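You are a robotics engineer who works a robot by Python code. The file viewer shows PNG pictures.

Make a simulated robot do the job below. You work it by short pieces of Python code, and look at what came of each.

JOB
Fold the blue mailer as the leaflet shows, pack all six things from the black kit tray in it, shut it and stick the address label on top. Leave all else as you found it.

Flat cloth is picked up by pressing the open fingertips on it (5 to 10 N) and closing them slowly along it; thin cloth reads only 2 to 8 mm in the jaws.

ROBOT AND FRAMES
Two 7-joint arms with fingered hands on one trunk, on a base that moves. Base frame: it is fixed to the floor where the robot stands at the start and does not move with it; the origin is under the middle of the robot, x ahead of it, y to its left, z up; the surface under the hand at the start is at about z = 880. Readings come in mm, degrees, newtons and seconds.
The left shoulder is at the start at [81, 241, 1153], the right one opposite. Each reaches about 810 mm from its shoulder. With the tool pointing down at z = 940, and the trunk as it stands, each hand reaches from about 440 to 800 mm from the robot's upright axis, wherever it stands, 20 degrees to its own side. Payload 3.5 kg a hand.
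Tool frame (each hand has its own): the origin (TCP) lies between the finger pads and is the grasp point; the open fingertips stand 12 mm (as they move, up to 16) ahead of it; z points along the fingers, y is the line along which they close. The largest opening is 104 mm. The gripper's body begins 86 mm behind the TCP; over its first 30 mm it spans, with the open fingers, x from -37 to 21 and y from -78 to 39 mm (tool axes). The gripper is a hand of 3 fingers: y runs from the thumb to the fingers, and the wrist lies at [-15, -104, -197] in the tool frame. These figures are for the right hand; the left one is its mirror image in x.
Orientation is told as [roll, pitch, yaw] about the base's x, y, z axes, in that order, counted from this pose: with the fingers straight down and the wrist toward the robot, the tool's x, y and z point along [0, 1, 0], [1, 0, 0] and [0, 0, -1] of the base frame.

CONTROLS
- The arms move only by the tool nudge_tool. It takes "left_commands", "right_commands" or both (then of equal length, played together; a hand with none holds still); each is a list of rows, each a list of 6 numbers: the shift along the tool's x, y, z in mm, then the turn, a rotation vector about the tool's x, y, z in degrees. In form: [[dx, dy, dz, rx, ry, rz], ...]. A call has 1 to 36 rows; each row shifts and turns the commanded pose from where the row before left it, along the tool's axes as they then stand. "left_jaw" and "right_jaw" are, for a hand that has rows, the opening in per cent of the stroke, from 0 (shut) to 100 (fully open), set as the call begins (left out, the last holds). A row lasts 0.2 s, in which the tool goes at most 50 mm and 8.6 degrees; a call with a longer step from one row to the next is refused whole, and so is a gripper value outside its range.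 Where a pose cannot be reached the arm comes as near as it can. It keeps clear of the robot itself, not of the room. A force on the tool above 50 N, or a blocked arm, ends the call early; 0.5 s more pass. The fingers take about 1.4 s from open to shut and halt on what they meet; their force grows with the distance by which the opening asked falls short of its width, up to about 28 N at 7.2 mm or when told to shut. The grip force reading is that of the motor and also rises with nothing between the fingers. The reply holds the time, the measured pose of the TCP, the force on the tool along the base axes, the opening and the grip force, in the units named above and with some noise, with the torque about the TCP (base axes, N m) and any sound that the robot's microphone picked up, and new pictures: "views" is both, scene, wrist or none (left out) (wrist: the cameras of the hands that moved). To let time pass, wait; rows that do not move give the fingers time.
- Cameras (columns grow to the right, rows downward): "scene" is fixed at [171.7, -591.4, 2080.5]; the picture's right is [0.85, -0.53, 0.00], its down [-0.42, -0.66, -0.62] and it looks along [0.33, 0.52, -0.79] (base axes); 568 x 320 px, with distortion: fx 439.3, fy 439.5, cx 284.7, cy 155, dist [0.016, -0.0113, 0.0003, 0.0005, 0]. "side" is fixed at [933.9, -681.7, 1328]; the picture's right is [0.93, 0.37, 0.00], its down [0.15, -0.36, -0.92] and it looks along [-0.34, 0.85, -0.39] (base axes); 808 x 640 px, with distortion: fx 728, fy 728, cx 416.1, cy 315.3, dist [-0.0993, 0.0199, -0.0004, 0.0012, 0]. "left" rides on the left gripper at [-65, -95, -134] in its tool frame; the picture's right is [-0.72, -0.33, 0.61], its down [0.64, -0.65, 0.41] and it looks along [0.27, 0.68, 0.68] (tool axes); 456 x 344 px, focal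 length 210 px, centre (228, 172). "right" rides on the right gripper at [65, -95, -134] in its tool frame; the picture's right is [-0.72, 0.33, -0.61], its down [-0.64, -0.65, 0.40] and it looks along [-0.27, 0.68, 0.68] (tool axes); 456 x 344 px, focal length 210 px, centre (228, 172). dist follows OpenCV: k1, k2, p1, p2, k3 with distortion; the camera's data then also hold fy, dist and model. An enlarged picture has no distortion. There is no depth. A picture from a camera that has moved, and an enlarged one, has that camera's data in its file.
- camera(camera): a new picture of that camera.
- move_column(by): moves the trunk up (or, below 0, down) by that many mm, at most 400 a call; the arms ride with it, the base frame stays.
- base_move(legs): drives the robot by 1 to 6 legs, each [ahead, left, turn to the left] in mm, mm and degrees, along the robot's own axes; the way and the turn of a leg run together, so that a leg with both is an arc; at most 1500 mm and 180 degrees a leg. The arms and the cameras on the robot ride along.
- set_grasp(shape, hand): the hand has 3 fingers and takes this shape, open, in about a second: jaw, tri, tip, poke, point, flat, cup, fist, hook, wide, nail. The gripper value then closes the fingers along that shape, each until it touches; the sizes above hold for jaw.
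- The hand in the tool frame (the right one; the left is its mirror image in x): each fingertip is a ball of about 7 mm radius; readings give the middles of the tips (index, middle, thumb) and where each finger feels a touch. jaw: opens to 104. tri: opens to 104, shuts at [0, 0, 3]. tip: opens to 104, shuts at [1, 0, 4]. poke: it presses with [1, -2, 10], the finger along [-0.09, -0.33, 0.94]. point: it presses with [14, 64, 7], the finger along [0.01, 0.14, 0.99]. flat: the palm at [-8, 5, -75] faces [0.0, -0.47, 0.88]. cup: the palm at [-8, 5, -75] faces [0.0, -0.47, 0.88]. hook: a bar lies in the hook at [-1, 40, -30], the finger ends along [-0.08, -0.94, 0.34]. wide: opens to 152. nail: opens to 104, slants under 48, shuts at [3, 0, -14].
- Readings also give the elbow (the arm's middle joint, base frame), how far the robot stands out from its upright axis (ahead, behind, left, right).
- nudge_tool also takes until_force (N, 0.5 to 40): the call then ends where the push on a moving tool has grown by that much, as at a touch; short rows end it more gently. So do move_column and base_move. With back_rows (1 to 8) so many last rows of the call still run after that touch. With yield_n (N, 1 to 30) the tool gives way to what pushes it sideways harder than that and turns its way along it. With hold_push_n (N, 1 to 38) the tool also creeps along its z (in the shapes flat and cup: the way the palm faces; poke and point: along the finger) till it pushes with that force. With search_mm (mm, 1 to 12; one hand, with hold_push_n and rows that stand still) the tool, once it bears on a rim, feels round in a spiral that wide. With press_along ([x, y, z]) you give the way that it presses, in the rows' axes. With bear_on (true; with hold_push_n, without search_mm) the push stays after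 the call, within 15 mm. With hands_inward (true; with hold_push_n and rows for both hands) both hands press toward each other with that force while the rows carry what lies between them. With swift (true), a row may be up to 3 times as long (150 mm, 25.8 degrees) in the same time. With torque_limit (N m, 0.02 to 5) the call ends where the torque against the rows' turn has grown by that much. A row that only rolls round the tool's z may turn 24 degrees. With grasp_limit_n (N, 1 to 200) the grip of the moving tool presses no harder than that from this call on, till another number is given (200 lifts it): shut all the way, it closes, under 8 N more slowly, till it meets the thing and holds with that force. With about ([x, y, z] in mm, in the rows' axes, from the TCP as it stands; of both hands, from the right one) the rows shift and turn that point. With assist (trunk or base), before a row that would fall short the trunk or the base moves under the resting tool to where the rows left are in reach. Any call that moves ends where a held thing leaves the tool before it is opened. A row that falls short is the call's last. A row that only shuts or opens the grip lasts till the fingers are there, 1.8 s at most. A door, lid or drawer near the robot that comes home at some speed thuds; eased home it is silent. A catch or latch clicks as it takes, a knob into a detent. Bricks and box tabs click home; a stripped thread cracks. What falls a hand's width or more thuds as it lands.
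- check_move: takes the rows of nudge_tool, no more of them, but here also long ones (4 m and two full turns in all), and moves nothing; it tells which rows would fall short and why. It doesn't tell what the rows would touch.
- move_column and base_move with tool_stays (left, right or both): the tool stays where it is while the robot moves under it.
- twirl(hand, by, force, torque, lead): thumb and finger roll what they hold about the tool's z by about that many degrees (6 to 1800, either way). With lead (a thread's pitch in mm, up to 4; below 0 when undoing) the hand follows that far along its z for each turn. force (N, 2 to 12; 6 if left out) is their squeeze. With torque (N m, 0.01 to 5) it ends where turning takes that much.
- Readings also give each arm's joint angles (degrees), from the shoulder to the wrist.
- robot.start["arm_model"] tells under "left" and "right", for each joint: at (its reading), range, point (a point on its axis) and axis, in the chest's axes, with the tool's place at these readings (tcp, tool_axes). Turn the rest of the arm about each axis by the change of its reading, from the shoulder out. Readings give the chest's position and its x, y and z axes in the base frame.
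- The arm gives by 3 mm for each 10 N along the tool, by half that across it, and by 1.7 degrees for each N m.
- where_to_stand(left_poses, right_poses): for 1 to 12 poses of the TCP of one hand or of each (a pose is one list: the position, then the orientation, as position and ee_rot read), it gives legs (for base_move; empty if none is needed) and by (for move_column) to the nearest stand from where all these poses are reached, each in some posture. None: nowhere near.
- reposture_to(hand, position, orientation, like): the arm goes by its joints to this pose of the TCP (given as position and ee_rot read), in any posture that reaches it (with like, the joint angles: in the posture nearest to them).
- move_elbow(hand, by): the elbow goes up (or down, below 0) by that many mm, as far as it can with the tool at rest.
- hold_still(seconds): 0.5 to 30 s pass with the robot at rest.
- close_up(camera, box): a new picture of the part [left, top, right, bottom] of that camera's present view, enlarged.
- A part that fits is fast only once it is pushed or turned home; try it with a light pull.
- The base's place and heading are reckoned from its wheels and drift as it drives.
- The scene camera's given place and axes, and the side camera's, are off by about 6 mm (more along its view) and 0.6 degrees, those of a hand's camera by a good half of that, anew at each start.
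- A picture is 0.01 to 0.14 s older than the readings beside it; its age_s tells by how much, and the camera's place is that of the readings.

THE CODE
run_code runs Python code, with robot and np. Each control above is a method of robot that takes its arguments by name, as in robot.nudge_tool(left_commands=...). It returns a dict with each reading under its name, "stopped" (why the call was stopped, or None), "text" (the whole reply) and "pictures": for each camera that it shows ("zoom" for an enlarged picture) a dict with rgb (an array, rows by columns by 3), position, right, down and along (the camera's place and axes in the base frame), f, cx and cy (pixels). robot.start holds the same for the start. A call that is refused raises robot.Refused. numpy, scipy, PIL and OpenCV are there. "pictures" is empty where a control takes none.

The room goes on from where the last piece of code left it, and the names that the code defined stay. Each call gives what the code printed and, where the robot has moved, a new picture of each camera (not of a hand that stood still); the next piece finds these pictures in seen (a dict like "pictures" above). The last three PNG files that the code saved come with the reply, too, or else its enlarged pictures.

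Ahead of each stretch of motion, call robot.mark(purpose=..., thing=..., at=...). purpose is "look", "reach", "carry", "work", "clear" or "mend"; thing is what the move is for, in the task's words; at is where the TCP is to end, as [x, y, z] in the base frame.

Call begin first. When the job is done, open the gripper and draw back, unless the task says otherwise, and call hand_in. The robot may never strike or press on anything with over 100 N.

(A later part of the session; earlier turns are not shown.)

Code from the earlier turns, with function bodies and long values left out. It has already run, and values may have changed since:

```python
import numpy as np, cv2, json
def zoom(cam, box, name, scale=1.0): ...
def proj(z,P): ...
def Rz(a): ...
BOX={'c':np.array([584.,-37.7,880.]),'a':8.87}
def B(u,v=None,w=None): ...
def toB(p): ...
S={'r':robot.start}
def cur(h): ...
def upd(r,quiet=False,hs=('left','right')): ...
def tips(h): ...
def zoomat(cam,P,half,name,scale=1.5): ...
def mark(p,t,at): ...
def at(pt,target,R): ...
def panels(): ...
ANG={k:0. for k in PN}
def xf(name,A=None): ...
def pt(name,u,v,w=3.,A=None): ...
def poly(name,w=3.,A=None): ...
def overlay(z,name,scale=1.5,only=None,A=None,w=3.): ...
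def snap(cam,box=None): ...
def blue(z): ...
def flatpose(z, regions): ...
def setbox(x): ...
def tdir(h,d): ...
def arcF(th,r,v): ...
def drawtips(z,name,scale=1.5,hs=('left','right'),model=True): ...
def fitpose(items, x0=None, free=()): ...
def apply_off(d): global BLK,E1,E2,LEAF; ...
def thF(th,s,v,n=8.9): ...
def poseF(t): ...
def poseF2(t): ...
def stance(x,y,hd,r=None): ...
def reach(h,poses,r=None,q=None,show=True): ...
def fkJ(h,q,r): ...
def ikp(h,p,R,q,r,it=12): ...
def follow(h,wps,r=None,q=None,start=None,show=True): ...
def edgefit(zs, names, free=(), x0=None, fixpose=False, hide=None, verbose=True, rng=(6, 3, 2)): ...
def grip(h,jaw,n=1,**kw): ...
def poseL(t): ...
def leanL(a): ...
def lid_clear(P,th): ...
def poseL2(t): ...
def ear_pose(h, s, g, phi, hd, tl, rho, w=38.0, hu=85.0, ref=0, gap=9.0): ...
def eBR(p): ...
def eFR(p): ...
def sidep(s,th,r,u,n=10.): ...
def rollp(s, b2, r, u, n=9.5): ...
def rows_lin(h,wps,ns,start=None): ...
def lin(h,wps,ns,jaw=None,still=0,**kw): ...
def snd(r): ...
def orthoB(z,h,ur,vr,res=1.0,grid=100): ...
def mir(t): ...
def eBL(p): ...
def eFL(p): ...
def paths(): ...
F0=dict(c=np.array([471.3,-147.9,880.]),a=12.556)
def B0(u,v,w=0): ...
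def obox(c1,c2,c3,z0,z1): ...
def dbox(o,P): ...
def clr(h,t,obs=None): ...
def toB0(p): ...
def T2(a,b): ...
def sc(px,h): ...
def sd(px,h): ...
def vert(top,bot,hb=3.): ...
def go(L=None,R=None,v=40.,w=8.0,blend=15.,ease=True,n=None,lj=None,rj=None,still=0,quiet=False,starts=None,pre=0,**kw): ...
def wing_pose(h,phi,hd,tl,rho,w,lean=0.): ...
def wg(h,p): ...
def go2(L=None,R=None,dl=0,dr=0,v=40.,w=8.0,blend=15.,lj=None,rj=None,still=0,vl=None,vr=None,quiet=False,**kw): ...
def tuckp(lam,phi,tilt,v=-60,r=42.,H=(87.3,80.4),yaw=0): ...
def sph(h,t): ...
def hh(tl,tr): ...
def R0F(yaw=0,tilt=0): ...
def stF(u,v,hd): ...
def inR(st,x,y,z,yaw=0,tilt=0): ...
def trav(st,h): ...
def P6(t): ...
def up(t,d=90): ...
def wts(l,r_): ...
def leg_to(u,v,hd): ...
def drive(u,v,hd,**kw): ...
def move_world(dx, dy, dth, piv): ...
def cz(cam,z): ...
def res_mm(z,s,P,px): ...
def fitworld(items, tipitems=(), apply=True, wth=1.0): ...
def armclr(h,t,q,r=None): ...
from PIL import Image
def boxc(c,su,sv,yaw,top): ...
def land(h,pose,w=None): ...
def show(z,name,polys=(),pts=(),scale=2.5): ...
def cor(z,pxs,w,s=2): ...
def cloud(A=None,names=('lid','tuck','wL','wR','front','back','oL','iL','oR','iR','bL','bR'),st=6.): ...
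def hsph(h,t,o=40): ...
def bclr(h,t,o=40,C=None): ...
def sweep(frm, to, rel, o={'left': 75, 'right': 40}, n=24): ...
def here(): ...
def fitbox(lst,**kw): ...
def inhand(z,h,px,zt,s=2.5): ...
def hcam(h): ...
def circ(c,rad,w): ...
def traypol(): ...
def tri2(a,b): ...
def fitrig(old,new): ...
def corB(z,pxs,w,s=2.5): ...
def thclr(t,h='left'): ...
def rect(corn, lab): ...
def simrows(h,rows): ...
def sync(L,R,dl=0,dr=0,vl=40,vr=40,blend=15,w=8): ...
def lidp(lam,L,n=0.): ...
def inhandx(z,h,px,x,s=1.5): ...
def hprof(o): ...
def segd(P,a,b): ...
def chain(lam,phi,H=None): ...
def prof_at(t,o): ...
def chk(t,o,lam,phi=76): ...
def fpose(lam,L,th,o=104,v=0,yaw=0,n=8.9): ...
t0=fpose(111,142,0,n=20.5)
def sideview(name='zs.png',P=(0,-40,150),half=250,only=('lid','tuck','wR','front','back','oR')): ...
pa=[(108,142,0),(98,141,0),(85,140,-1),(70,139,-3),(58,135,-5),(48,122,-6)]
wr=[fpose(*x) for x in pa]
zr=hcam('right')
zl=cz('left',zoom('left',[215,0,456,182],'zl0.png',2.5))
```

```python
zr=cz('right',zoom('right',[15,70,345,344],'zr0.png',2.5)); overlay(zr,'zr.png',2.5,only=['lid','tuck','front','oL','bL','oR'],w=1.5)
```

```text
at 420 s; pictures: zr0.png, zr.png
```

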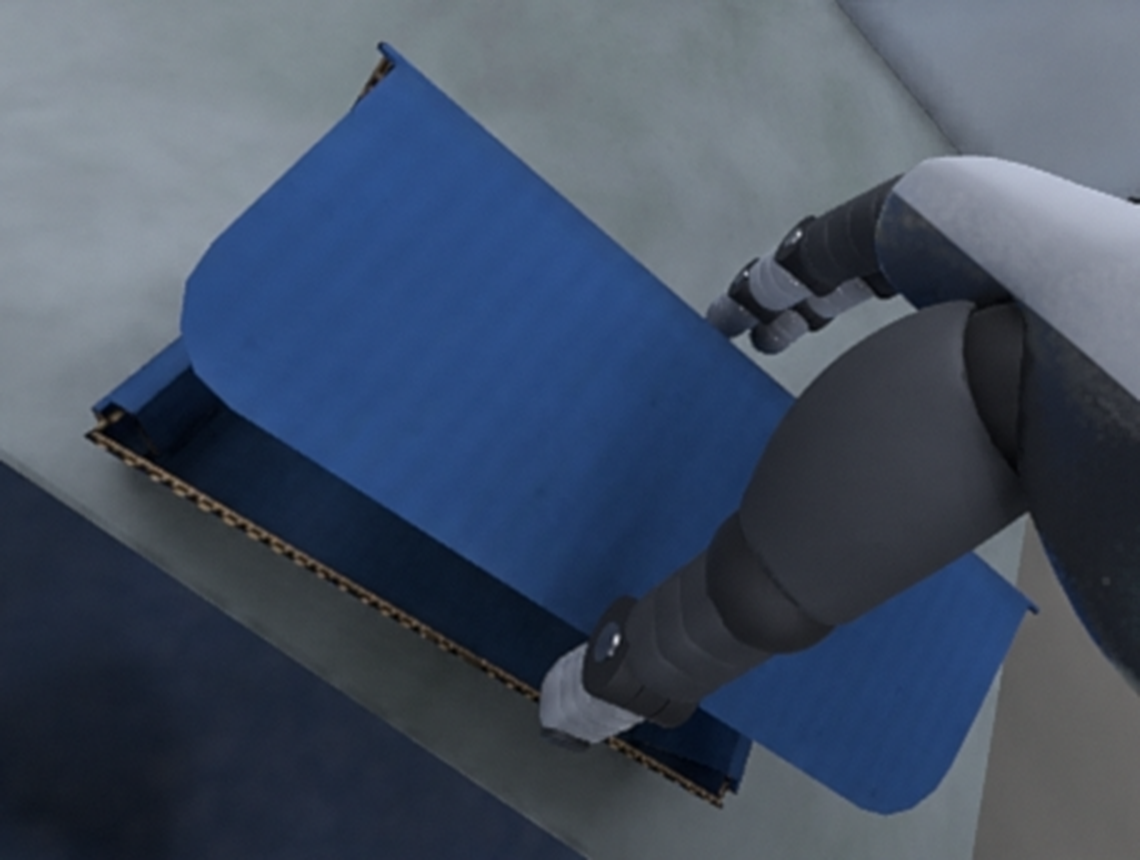

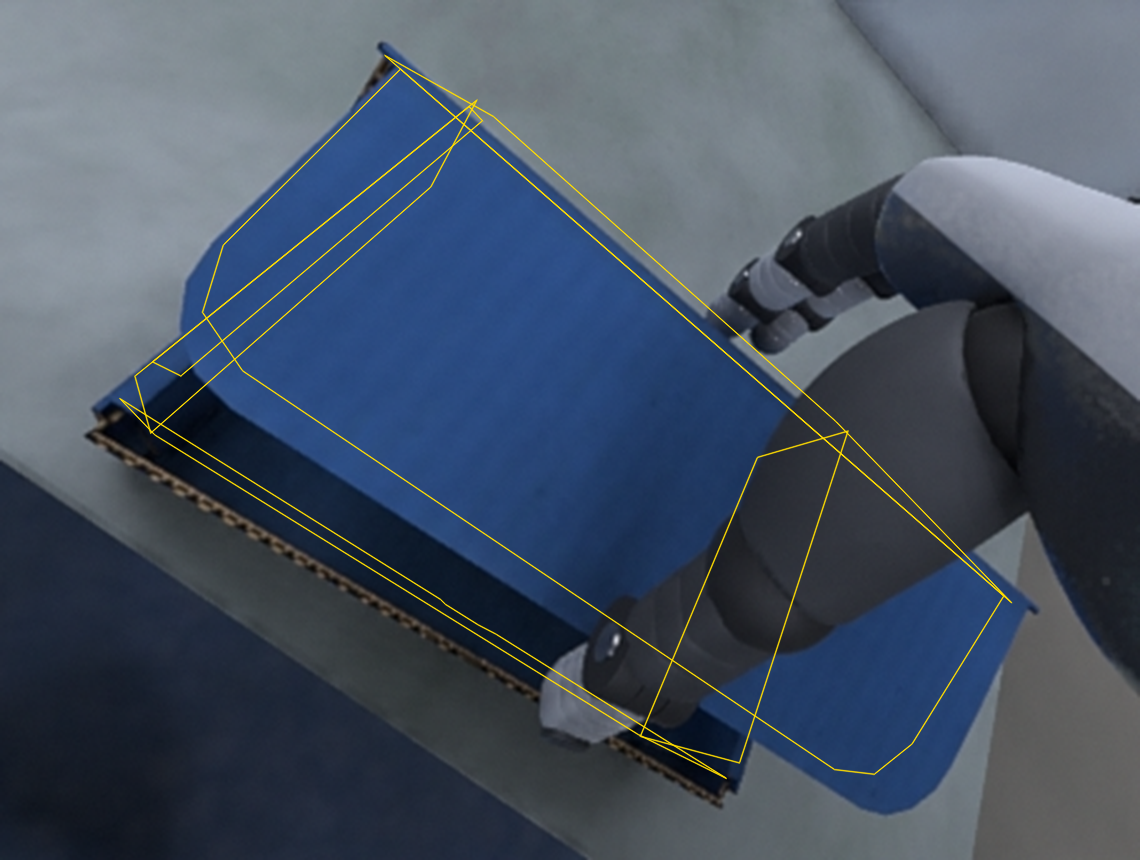

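```python
items=[(zr,2.5,'front',(-159,123,1.5),(89,435)),(zr,2.5,'front',(-159,-123,1.5),(722,804)),(zr,2.5,'lid',(320,115,1.5),(383,46)),(zr,2.5,'lid',(320,-115,1.5),(1037,610)),
 (zr,2.5,'tuck',(390,86,0.),(237,412)),(zr,2.5,'tuck',(390,-86,0.),(862,806)),
 (zl,2.5,'base',(-84,125,0.),(619,793)),(zl,2.5,'front',(-159,123,1.5),(565,655)),(zl,2.5,'front',(-159,11.5,1.5),(1065,236)),(zl,2.5,'lid',(320,115,1.5),(125,57)),(zl,2.5,'lid',(163,115,1.5),(222,380)),(zl,2.5,'oL',(83,204,0.),(194,400)),(zl,2.5,'tuck',(390,86,1.5),(560,130))]
BOX0=dict(BOX); fitpose(items,free=('back','lid','tuck','front'))
print(toB0(BOX['c']),BOX['a']-F0['a'], toB(cur('right')[0]), [np.round(toB(t),1) for t in tips('right')])
print('hinge',pt('back',161.5,0,1.5),'E',pt('lid',320,0,1.5),'tip',pt('tuck',390,0,1.5),'wall',pt('front',-159,20,1.5))
zs=sideview(P=(0,-40,110),half=180)
```

```text
box [432.99, -181.06, 7.64]
back 94.8
lid 32.8
tuck 76.1
front 83.6
res mm [-0.1 -0.7 -0.6 -0.8 -2.2  0.7 -1.1  1.3  1.  -0.1 -2.6 -1.8  1.1  1.1  1.   1.7 -0.8  0.9 -0.7 -0.7  0.8 -1.4 -1.6 -1.9  0.4 -4. ]
[-15.9   1.3  -0. ] -1.1861936288330837 [-37.7   1.7 188.4] [array([ 20.4,   5.7, 180.4]), array([ 20.9, -11.3, 178.7]), array([-96.9,   2.9, 192.2])]
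hinge [75.8  0.  80.2] E [-21.1   0.  205.6] tip [-85.1   0.  177.4] wall [-91.   20.   77.5]
at 422 s; pictures: zs.png
```

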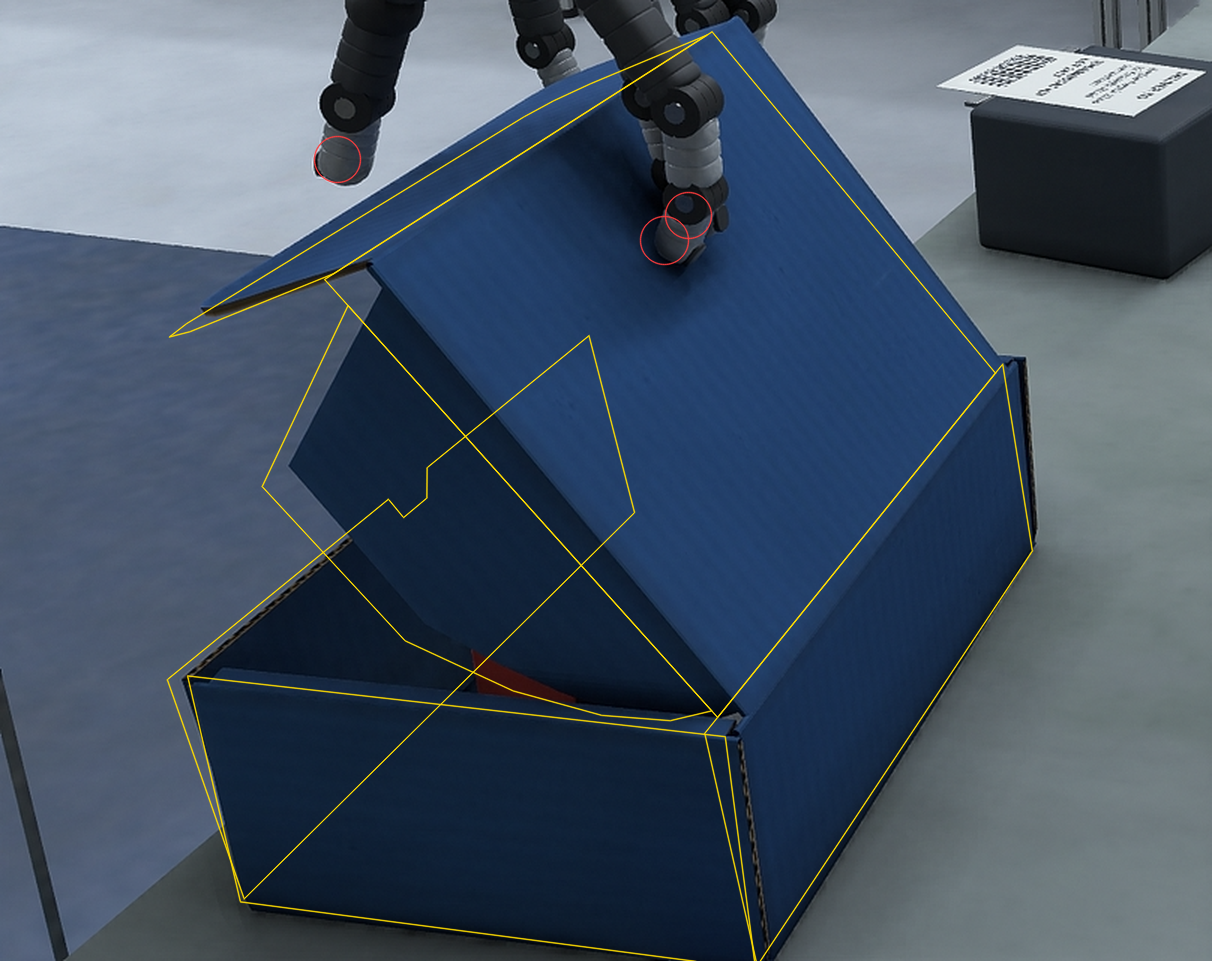

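```python
r=upd(robot.hold_still(seconds=0.5)); print(r['right_fingertips'],r['right_gripper_width'])
zs=sideview(P=(0,-40,110),half=180)
zr=cz('right',zoom('right',[15,70,345,344],'zr0.png',2.5)); overlay(zr,'zr.png',2.5,only=['lid','tuck','front','oL','bL','oR'],w=1.5)
zl=cz('left',zoom('left',[215,0,456,182],'zl0.png',2.5)); overlay(zl,'zl.png',2.5,only=['lid','tuck','front','oL','bL','wL','back'],w=1.5)
import os
for n in('zs.png','zr.png','zl.png'): Image.open(n).save('n_'+n)
```

```text
t 422.4 stopped: None
  left B [-119.2  228.2  141.5] rpyB [ 0.4  0.1 -2.5] F_B [ 0.4 -0.2 -0.1] w 40.8 g 0.0 q [109, 52, -84, 131, 66, -88, 78]
  right B [-37.8   1.8 188.4] rpyB [ 0.1  5.7 -0.8] F_B [ 0.3 -0.1  0.5] w 95.8 g 0.1 q [111, 19, -81, 91, 71, -92, 69]
   | left_mean force: [0.04, 0.24, 0.15]
   | right_mean force: [0.85, -0.3, 0.77]
   | right_touch: [-, [-11.1, 53.5, 7.5], -]
   | stops so far: 1, the hardest at 52 N
[[5.1, 58.5, 2.2], [-10.9, 59.5, 3.9], [0.1, -59.3, 2.1]] 95.8
at 427 s; pictures: scene, side, n_zs.png, n_zr.png, n_zl.png
```

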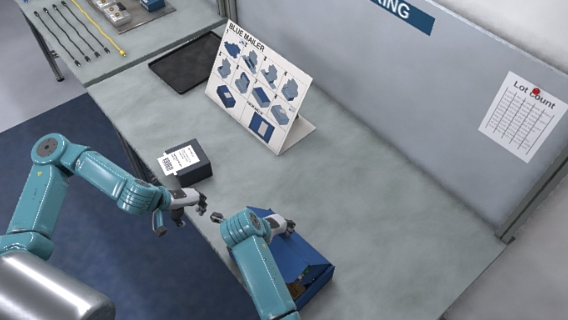

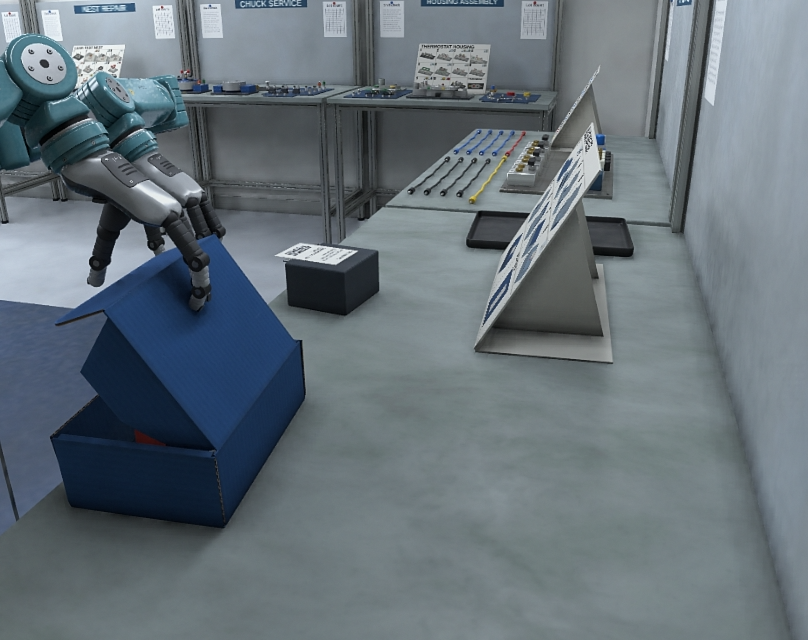

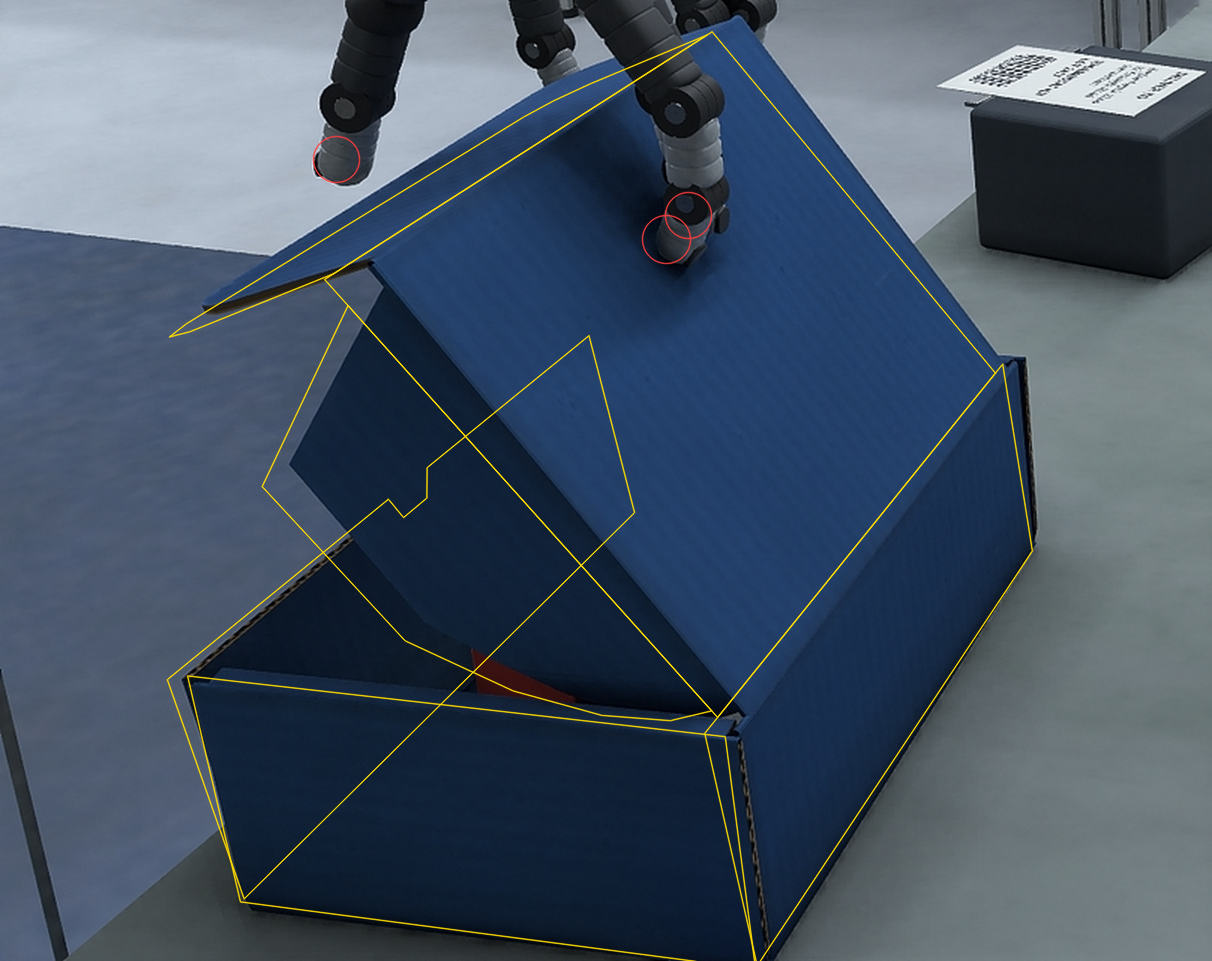

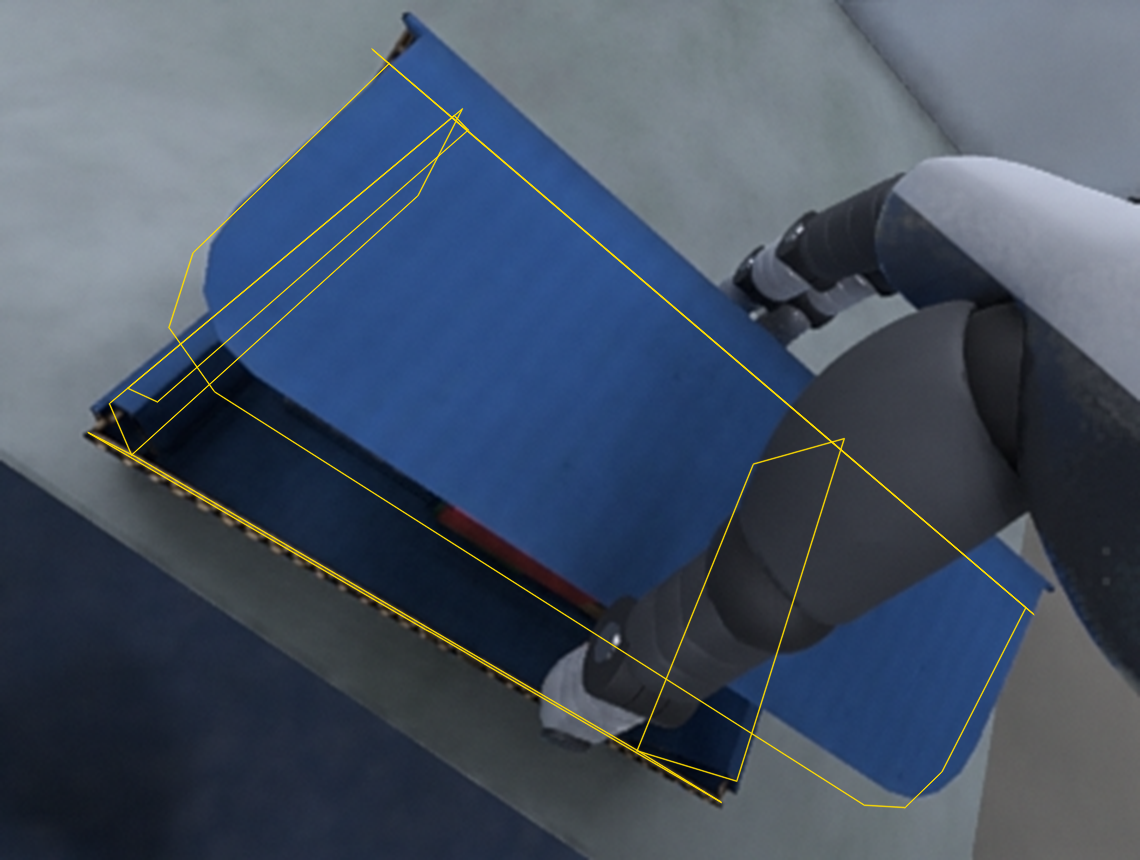

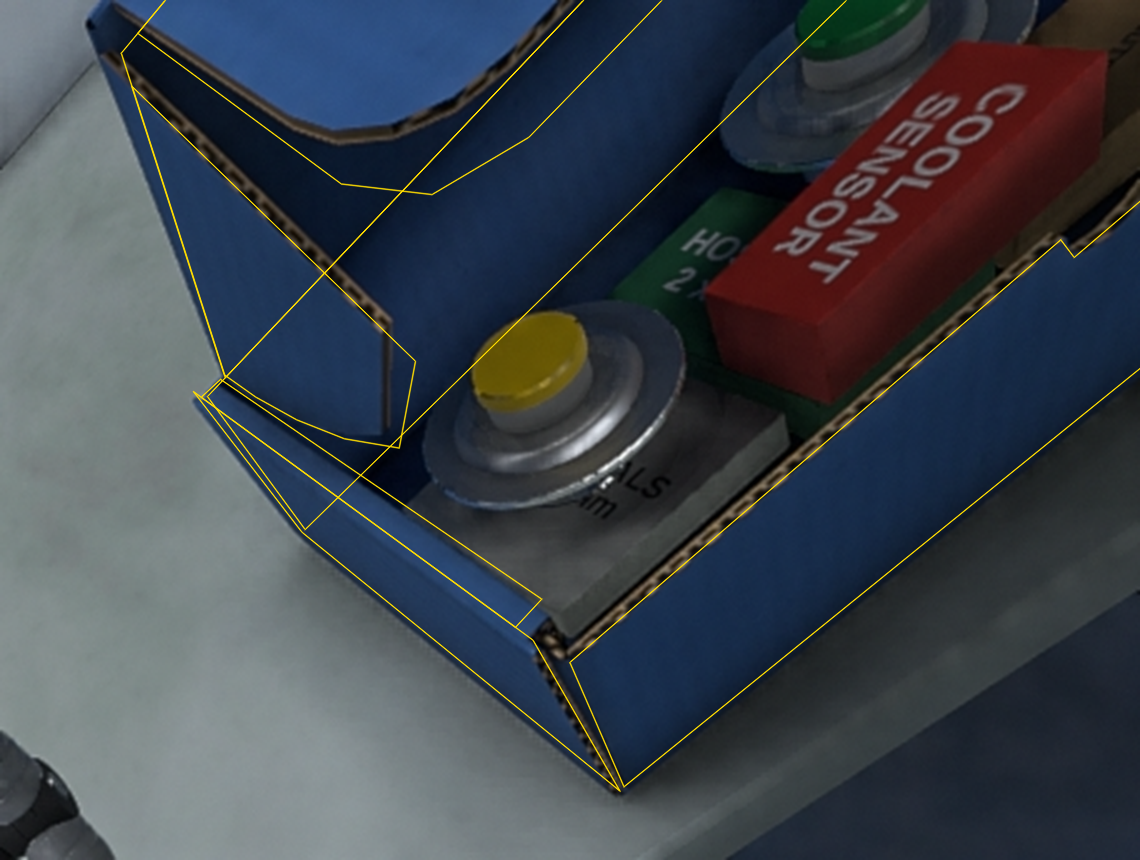

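```python
# first tie the side camera to the right hand: its fingertips and the box corners show it 4 mm off
def shifted(z,d):
    z=dict(z); z['position']=z['position']+Rz(BOX['a'])@np.array(d,float); return z
SD=np.array([-4.,0,0])
zs2=shifted(zs,SD)
items=[(zr,2.5,'front',(-159,123,1.5),(88,435)),(zr,2.5,'front',(-159,-123,1.5),(722,804)),(zr,2.5,'lid',(320,115,1.5),(406,16)),(zr,2.5,'lid',(320,-115,1.5),(1052,588)),
 (zr,2.5,'tuck',(390,86,0.),(258,379)),(zr,2.5,'tuck',(390,-86,0.),(892,786)),
 (zl,2.5,'base',(-84,125,0.),(619,793)),(zl,2.5,'front',(-159,123,1.5),(565,655)),(zl,2.5,'front',(-159,11.5,1.5),(1065,236)),(zl,2.5,'lid',(320,115,1.5),(89,22)),(zl,2.5,'lid',(163,115,1.5),(222,380)),(zl,2.5,'oL',(83,204,0.),(194,400)),
 (zs2,1.5,'lid',(162,-115,0.),(745,714)),(zs2,1.5,'lid',(320,-115,0.),(372,263)),(zs2,1.5,'lid',(320,115,0.),(738,17)),(zs2,1.5,'front',(-159,-123,0.),(184,679)),(zs2,1.5,'base',(-83,-126,0.),(253,908)),(zs2,1.5,'base',(83,126,0.),(1036,541)),(zs2,1.5,'oR',(83,-204,0.),(737,737))]
fitpose(items,free=('back','lid','tuck','front'))
print(toB0(BOX['c']),BOX['a']-F0['a'], toB(cur('right')[0]), [np.round(toB(t),1) for t in tips('right')])
print('hinge',pt('back',161.5,0,1.5),'E',pt('lid',320,0,1.5),'tip',pt('tuck',390,0,1.5),'wall',pt('front',-159,20,1.5))
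```

```text
box [432.06, -180.71, 8.06]
back 93.5
lid 31.3
tuck 72.4
front 84.5
res mm [-0.4 -0.3  0.1 -2.3 -1.9  0.3 -0.7 -0.4  1.1 -0.4  0.5 -0.4  2.5  2.1  1.5  1.7 -1.   0.5 -0.1  0.6 -0.2 -0.8 -1.5 -0.5 -1.2 -0.2 -1.2 -0.2  1.3
  0.1 -1.6  0.8 -1.3  0.7  2.4  3.2  0.5  0.5]
[-16.8   1.8  -0. ] -0.7653462650542764 [-36.9   1.6 188.4] [array([ 21.2,   5.4, 180.4]), array([ 21.7, -10.6, 178.6]), array([-96.1,   3. , 192.2])]
hinge [77.7  0.  80.4] E [-12.8   0.  210.5] tip [-79.6   0.  189.9] wall [-89.8  20.   77.7]
at 427 s; pictures: none, as the robot has not moved
```

```python
Hh=np.array([80.,80.4])
chk(cur('right'),104,55,73)
pa=[(48,108,-5),(41,98,-4),(35,87,-2),(31,78,1)]
for lam,L,th in pa: chk(fpose(lam,L,th,n=8.0),104,lam,73)
follow('right',[fpose(*x,n=8.0) for x in pa])
for lam,phi in[(29,85),(27.5,97),(26.5,105),(25,105),(23,105),(21,103)]:
    H,E,T=chain(lam,phi); b=(T-E)/70; n=np.array([b[1],-b[0]]); th=E+b*53+n*8.5; f=lidp(lam,78,8.0); d=f-th
    print(lam,phi,'tip',np.round(T,1),'thumb',np.round(th,1),'finger',np.round(f,1),'opening %.1f tilt %.1f'%(np.linalg.norm(d)-14.8,np.degrees(np.arctan2(d[1],d[0]))))
```

```text
lam 55 phi 73 TCP [-37. 188.] tip [-77. 189.] f-lid [0, 12, 24, 28, 39, 48, 66] f-tuck 25 th-tuck [10, 18, 29, 39, 57, 65] r 87 th-wall 105
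lam 48 phi 73 TCP [-45. 175.] tip [-89. 169.] f-lid [-1, 13, 26, 32, 41, 47, 63] f-tuck 31 th-tuck [8, 22, 33, 41, 56, 63] r 80 th-wall 92
lam 41 phi 73 TCP [-48. 159.] tip [-99. 147.] f-lid [-1, 13, 29, 37, 44, 46, 59] f-tuck 39 th-tuck [6, 21, 31, 38, 50, 57] r 70 th-wall 75
lam 35 phi 73 TCP [-46. 143.] tip [-105.  128.] f-lid [-1, 14, 31, 40, 48, 46, 55] f-tuck 46 th-tuck [2, 16, 25, 31, 42, 51] r 62 th-wall 57
lam 31 phi 73 TCP [-42. 130.] tip [-108.  115.] f-lid [-1, 14, 31, 41, 49, 45, 51] f-tuck 45 th-tuck [-5, 9, 18, 23, 35, 45] r 58 th-wall 41
   right [110, 21, -82, 95, 70, -90, 70] err 0.0 margin 25 elbowB [-238. -268.  324.]
   right [109, 22, -83, 98, 68, -89, 72] err 0.0 margin 26 elbowB [-239. -272.  317.]
   right [107, 23, -85, 100, 64, -87, 75] err 0.0 margin 28 elbowB [-239. -276.  309.]
   right [106, 24, -87, 103, 60, -86, 77] err 0.0 margin 29 elbowB [-239. -279.  301.]
29 85 tip [-97.8  99.2] thumb [-95.3 118.1] finger [ 15.7 125.2] opening 96.4 tilt 3.7
27.5 97 tip [-85.1  88. ] thumb [-87.1 106.9] finger [ 14.5 123.5] opening 88.2 tilt 9.3
26.5 105 tip [-75.8  82.5] thumb [-80.7 100.9] finger [ 13.8 122.4] opening 82.1 tilt 12.8
25 105 tip [-75.8  78.4] thumb [-81.2  96.7] finger [ 12.7 120.6] opening 82.1 tilt 14.3
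23 105 tip [-75.6  73. ] thumb [-81.7  91. ] finger [ 11.3 118.2] opening 82.1 tilt 16.3
21 103 tip [-77.7  67.9] thumb [-83.8  85.9] finger [ 10.  115.8] opening 83.7 tilt 17.7
at 427 s; pictures: none, as the robot has not moved
```

```python
pa=[(48,107,-6),(41,94,-6),(35,82,-5.5)]
for lam,L,th in pa: chk(fpose(lam,L,th,n=8.0),104,lam,73)
mark('work','shut the lid',B([-100,0,90]))
r=go(R=[fpose(*x,n=8.0) for x in pa],v=8,blend=6,still=2)
def sideview(name='zs.png',P=(0,-40,110),half=180,only=('lid','tuck','wR','front','back','oR')):
    z=shifted(zoomat('side',B(list(P)),half,name,1.5),SD); overlay(z,name,1.5,only=list(only),w=1.5)
    im=np.array(Image.open(name))
    for t in tips('right'):
        uv=(proj(z,t)[0]+0.5)*1.5-0.5; rr=7.4*z['f']*1.5/((t-z['position'])@z['along']); cv2.circle(im,(int(uv[0]),int(uv[1])),int(rr),(255,60,60),1,cv2.LINE_AA)
    Image.fromarray(im).save(name); return z
ANG.update(back=91.5,lid=53.5,tuck=73)
def views():
    global zs,zr,zl
    zs=sideview()
    zr=cz('right',zoom('right',[0,40,400,344],'zr.png',2.5)); overlay(zr,'zr.png',2.5,only=['lid','tuck','front'],w=1.5)
    zl=cz('left',zoom('left',[215,0,456,182],'zl.png',2.5)); overlay(zl,'zl.png',2.5,only=['lid','tuck','front','oL','wL'],w=1.5)
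views(); print(S['r']['right_fingertips'])
```

```text
lam 48 phi 73 TCP [-44. 175.] tip [-89. 169.] f-lid [-1, 13, 27, 33, 41, 47, 63] f-tuck 33 th-tuck [8, 22, 33, 41, 56, 62] r 79 th-wall 93
lam 41 phi 73 TCP [-44. 158.] tip [-99. 147.] f-lid [-1, 13, 30, 38, 46, 46, 58] f-tuck 42 th-tuck [5, 20, 30, 36, 47, 55] r 67 th-wall 76
lam 35 phi 73 TCP [-41. 143.] tip [-105.  128.] f-lid [-1, 14, 32, 42, 52, 49, 57] f-tuck 49 th-tuck [3, 16, 24, 28, 40, 51] r 56 th-wall 60
t 429.6 stopped: None
  right B [-41.7  -0.6 143.8] rpyB [0.  5.6 0.3] F_B [0.3 1.2 3.5] w 95.4 g 0.0 q [106, 21, -83, 95, 67, -88, 70]
   | left_mean force: [0.03, -0.51, 0.16]
   | right_mean force: [-0.31, -0.09, 3.67]
   | right_touch: [-, [-10.4, 55.4, 8.8], -]
   | right joints allow a turn about the tool's z of: [90.0, -120.0]
   | stops so far: 1, the hardest at 52 N
[[5.7, 59.0, 1.8], [-11.5, 58.0, 3.9], [0.1, -59.3, 2.1]]
at 434 s; pictures: scene, right, side, zs.png, zr.png, zl.png
```

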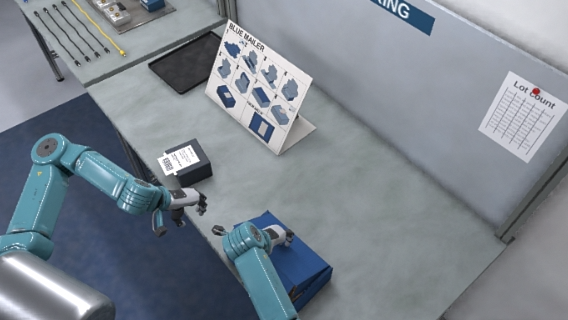

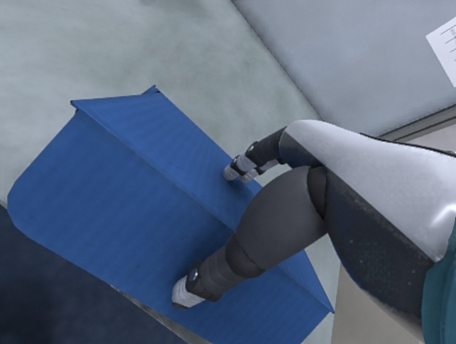

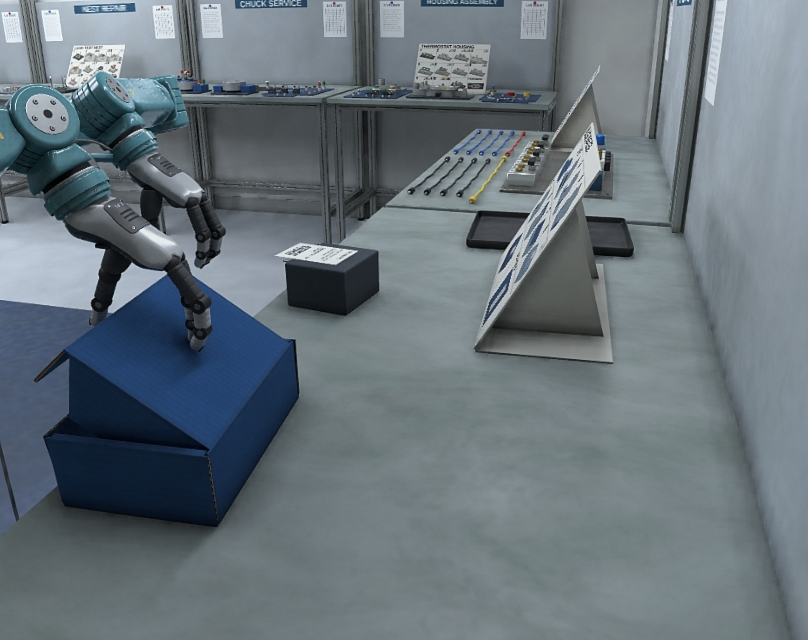

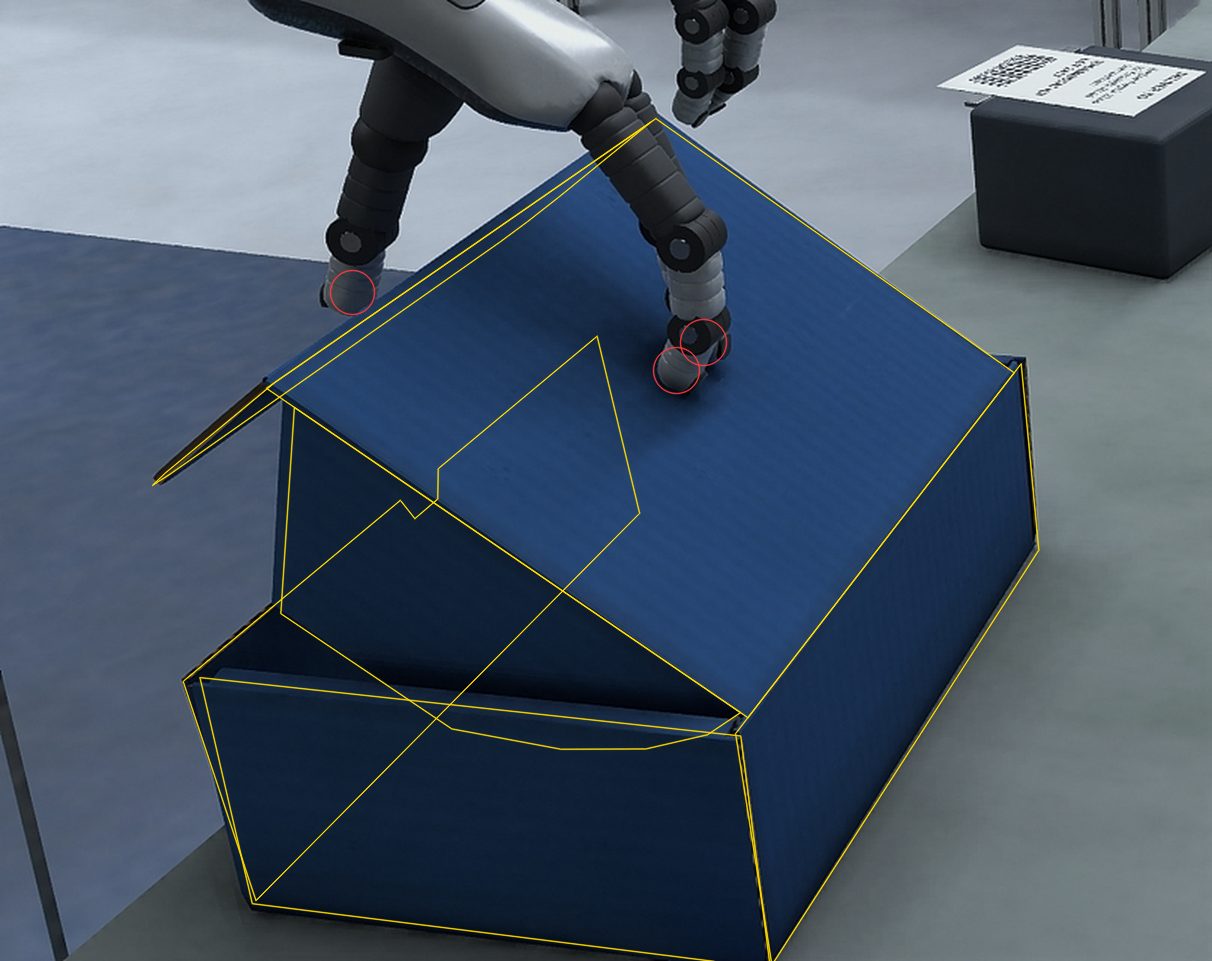

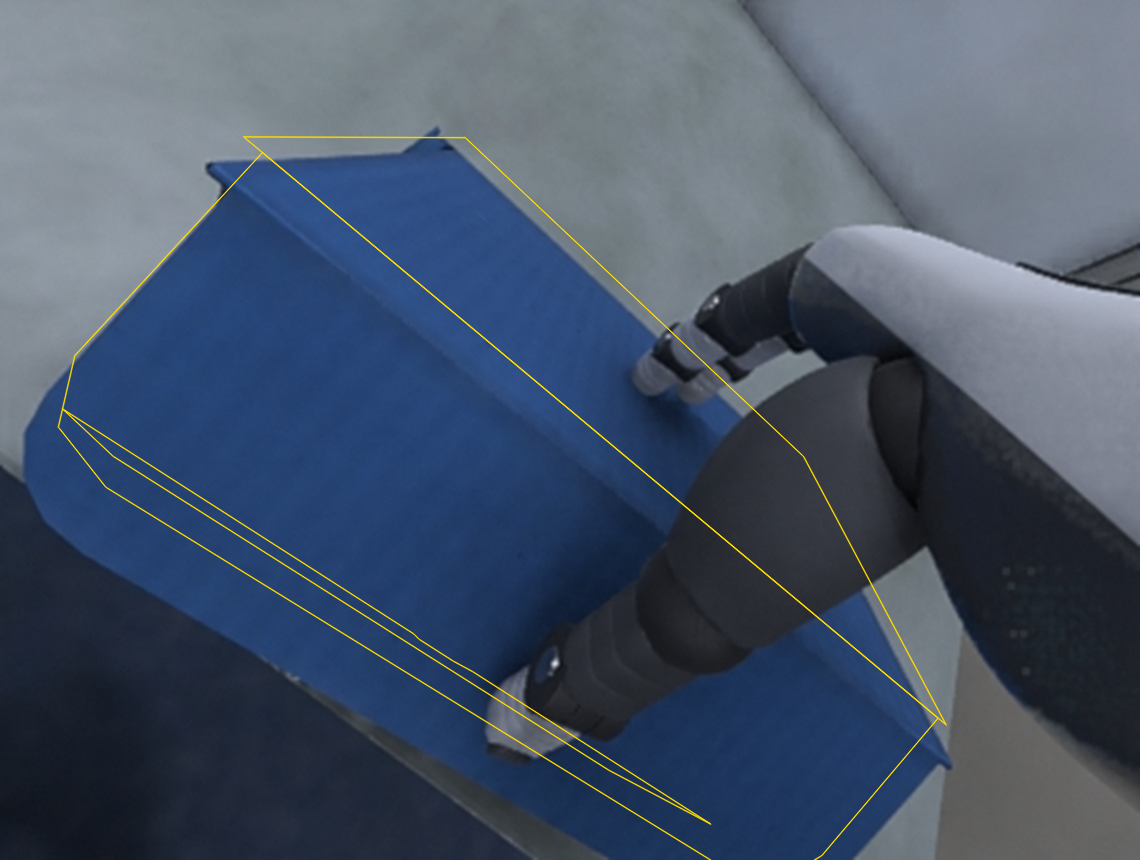

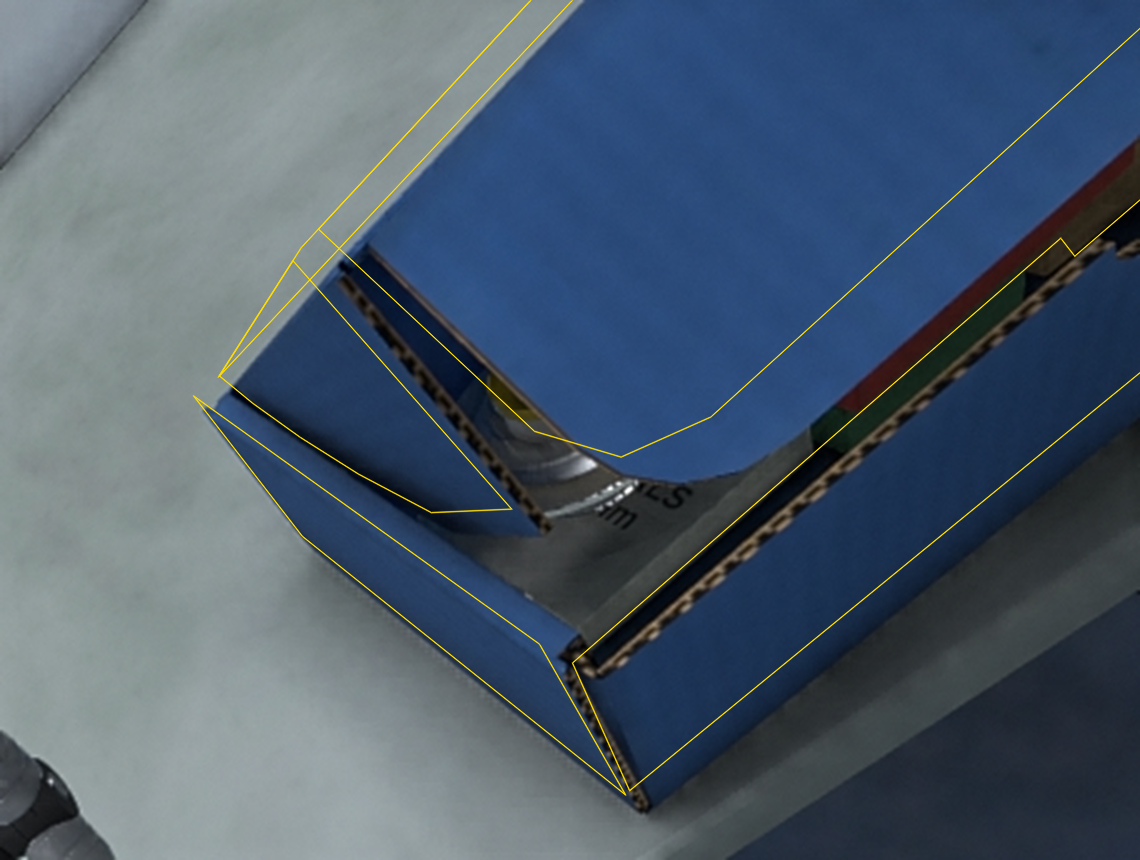

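```python
a0=seen['side']['rgb'].astype(float)
r=upd(robot.hold_still(seconds=0.5)); print(r['right_fingertips'])
zs=sideview()
a1=robot.camera(camera='side')['pictures']['side']['rgb'].astype(float)
im=np.clip(128+3*(a1-a0),0,255).astype(np.uint8)[230:560,10:360]; Image.fromarray(im).resize((1050,990)).save('d.png')
```

```text
t 436.5 stopped: None
  left B [-116.7  228.6  141.5] rpyB [ 0.4  0.1 -3. ] F_B [-0.3  0.5 -0.2] w 40.8 g 0.1 q [109, 52, -84, 131, 66, -88, 78]
  right B [-41.3  -0.5 143.1] rpyB [0.  5.7 0.2] F_B [ 0.6 -1.   0.3] w 93.8 g 0.1 q [106, 21, -83, 95, 67, -88, 70]
   | left_mean force: [0.12, -0.33, -0.2]
   | right_mean force: [0.95, 0.28, 0.59]
   | right_touch: [[5.9, 45.6, 10.0], -, -]
   | stops so far: 1, the hardest at 52 N
[[6.5, 48.6, 4.8], [-10.7, 58.9, 4.4], [-0.1, -59.4, 1.4]]
at 439 s; pictures: scene, side, zs.png, d.png
```

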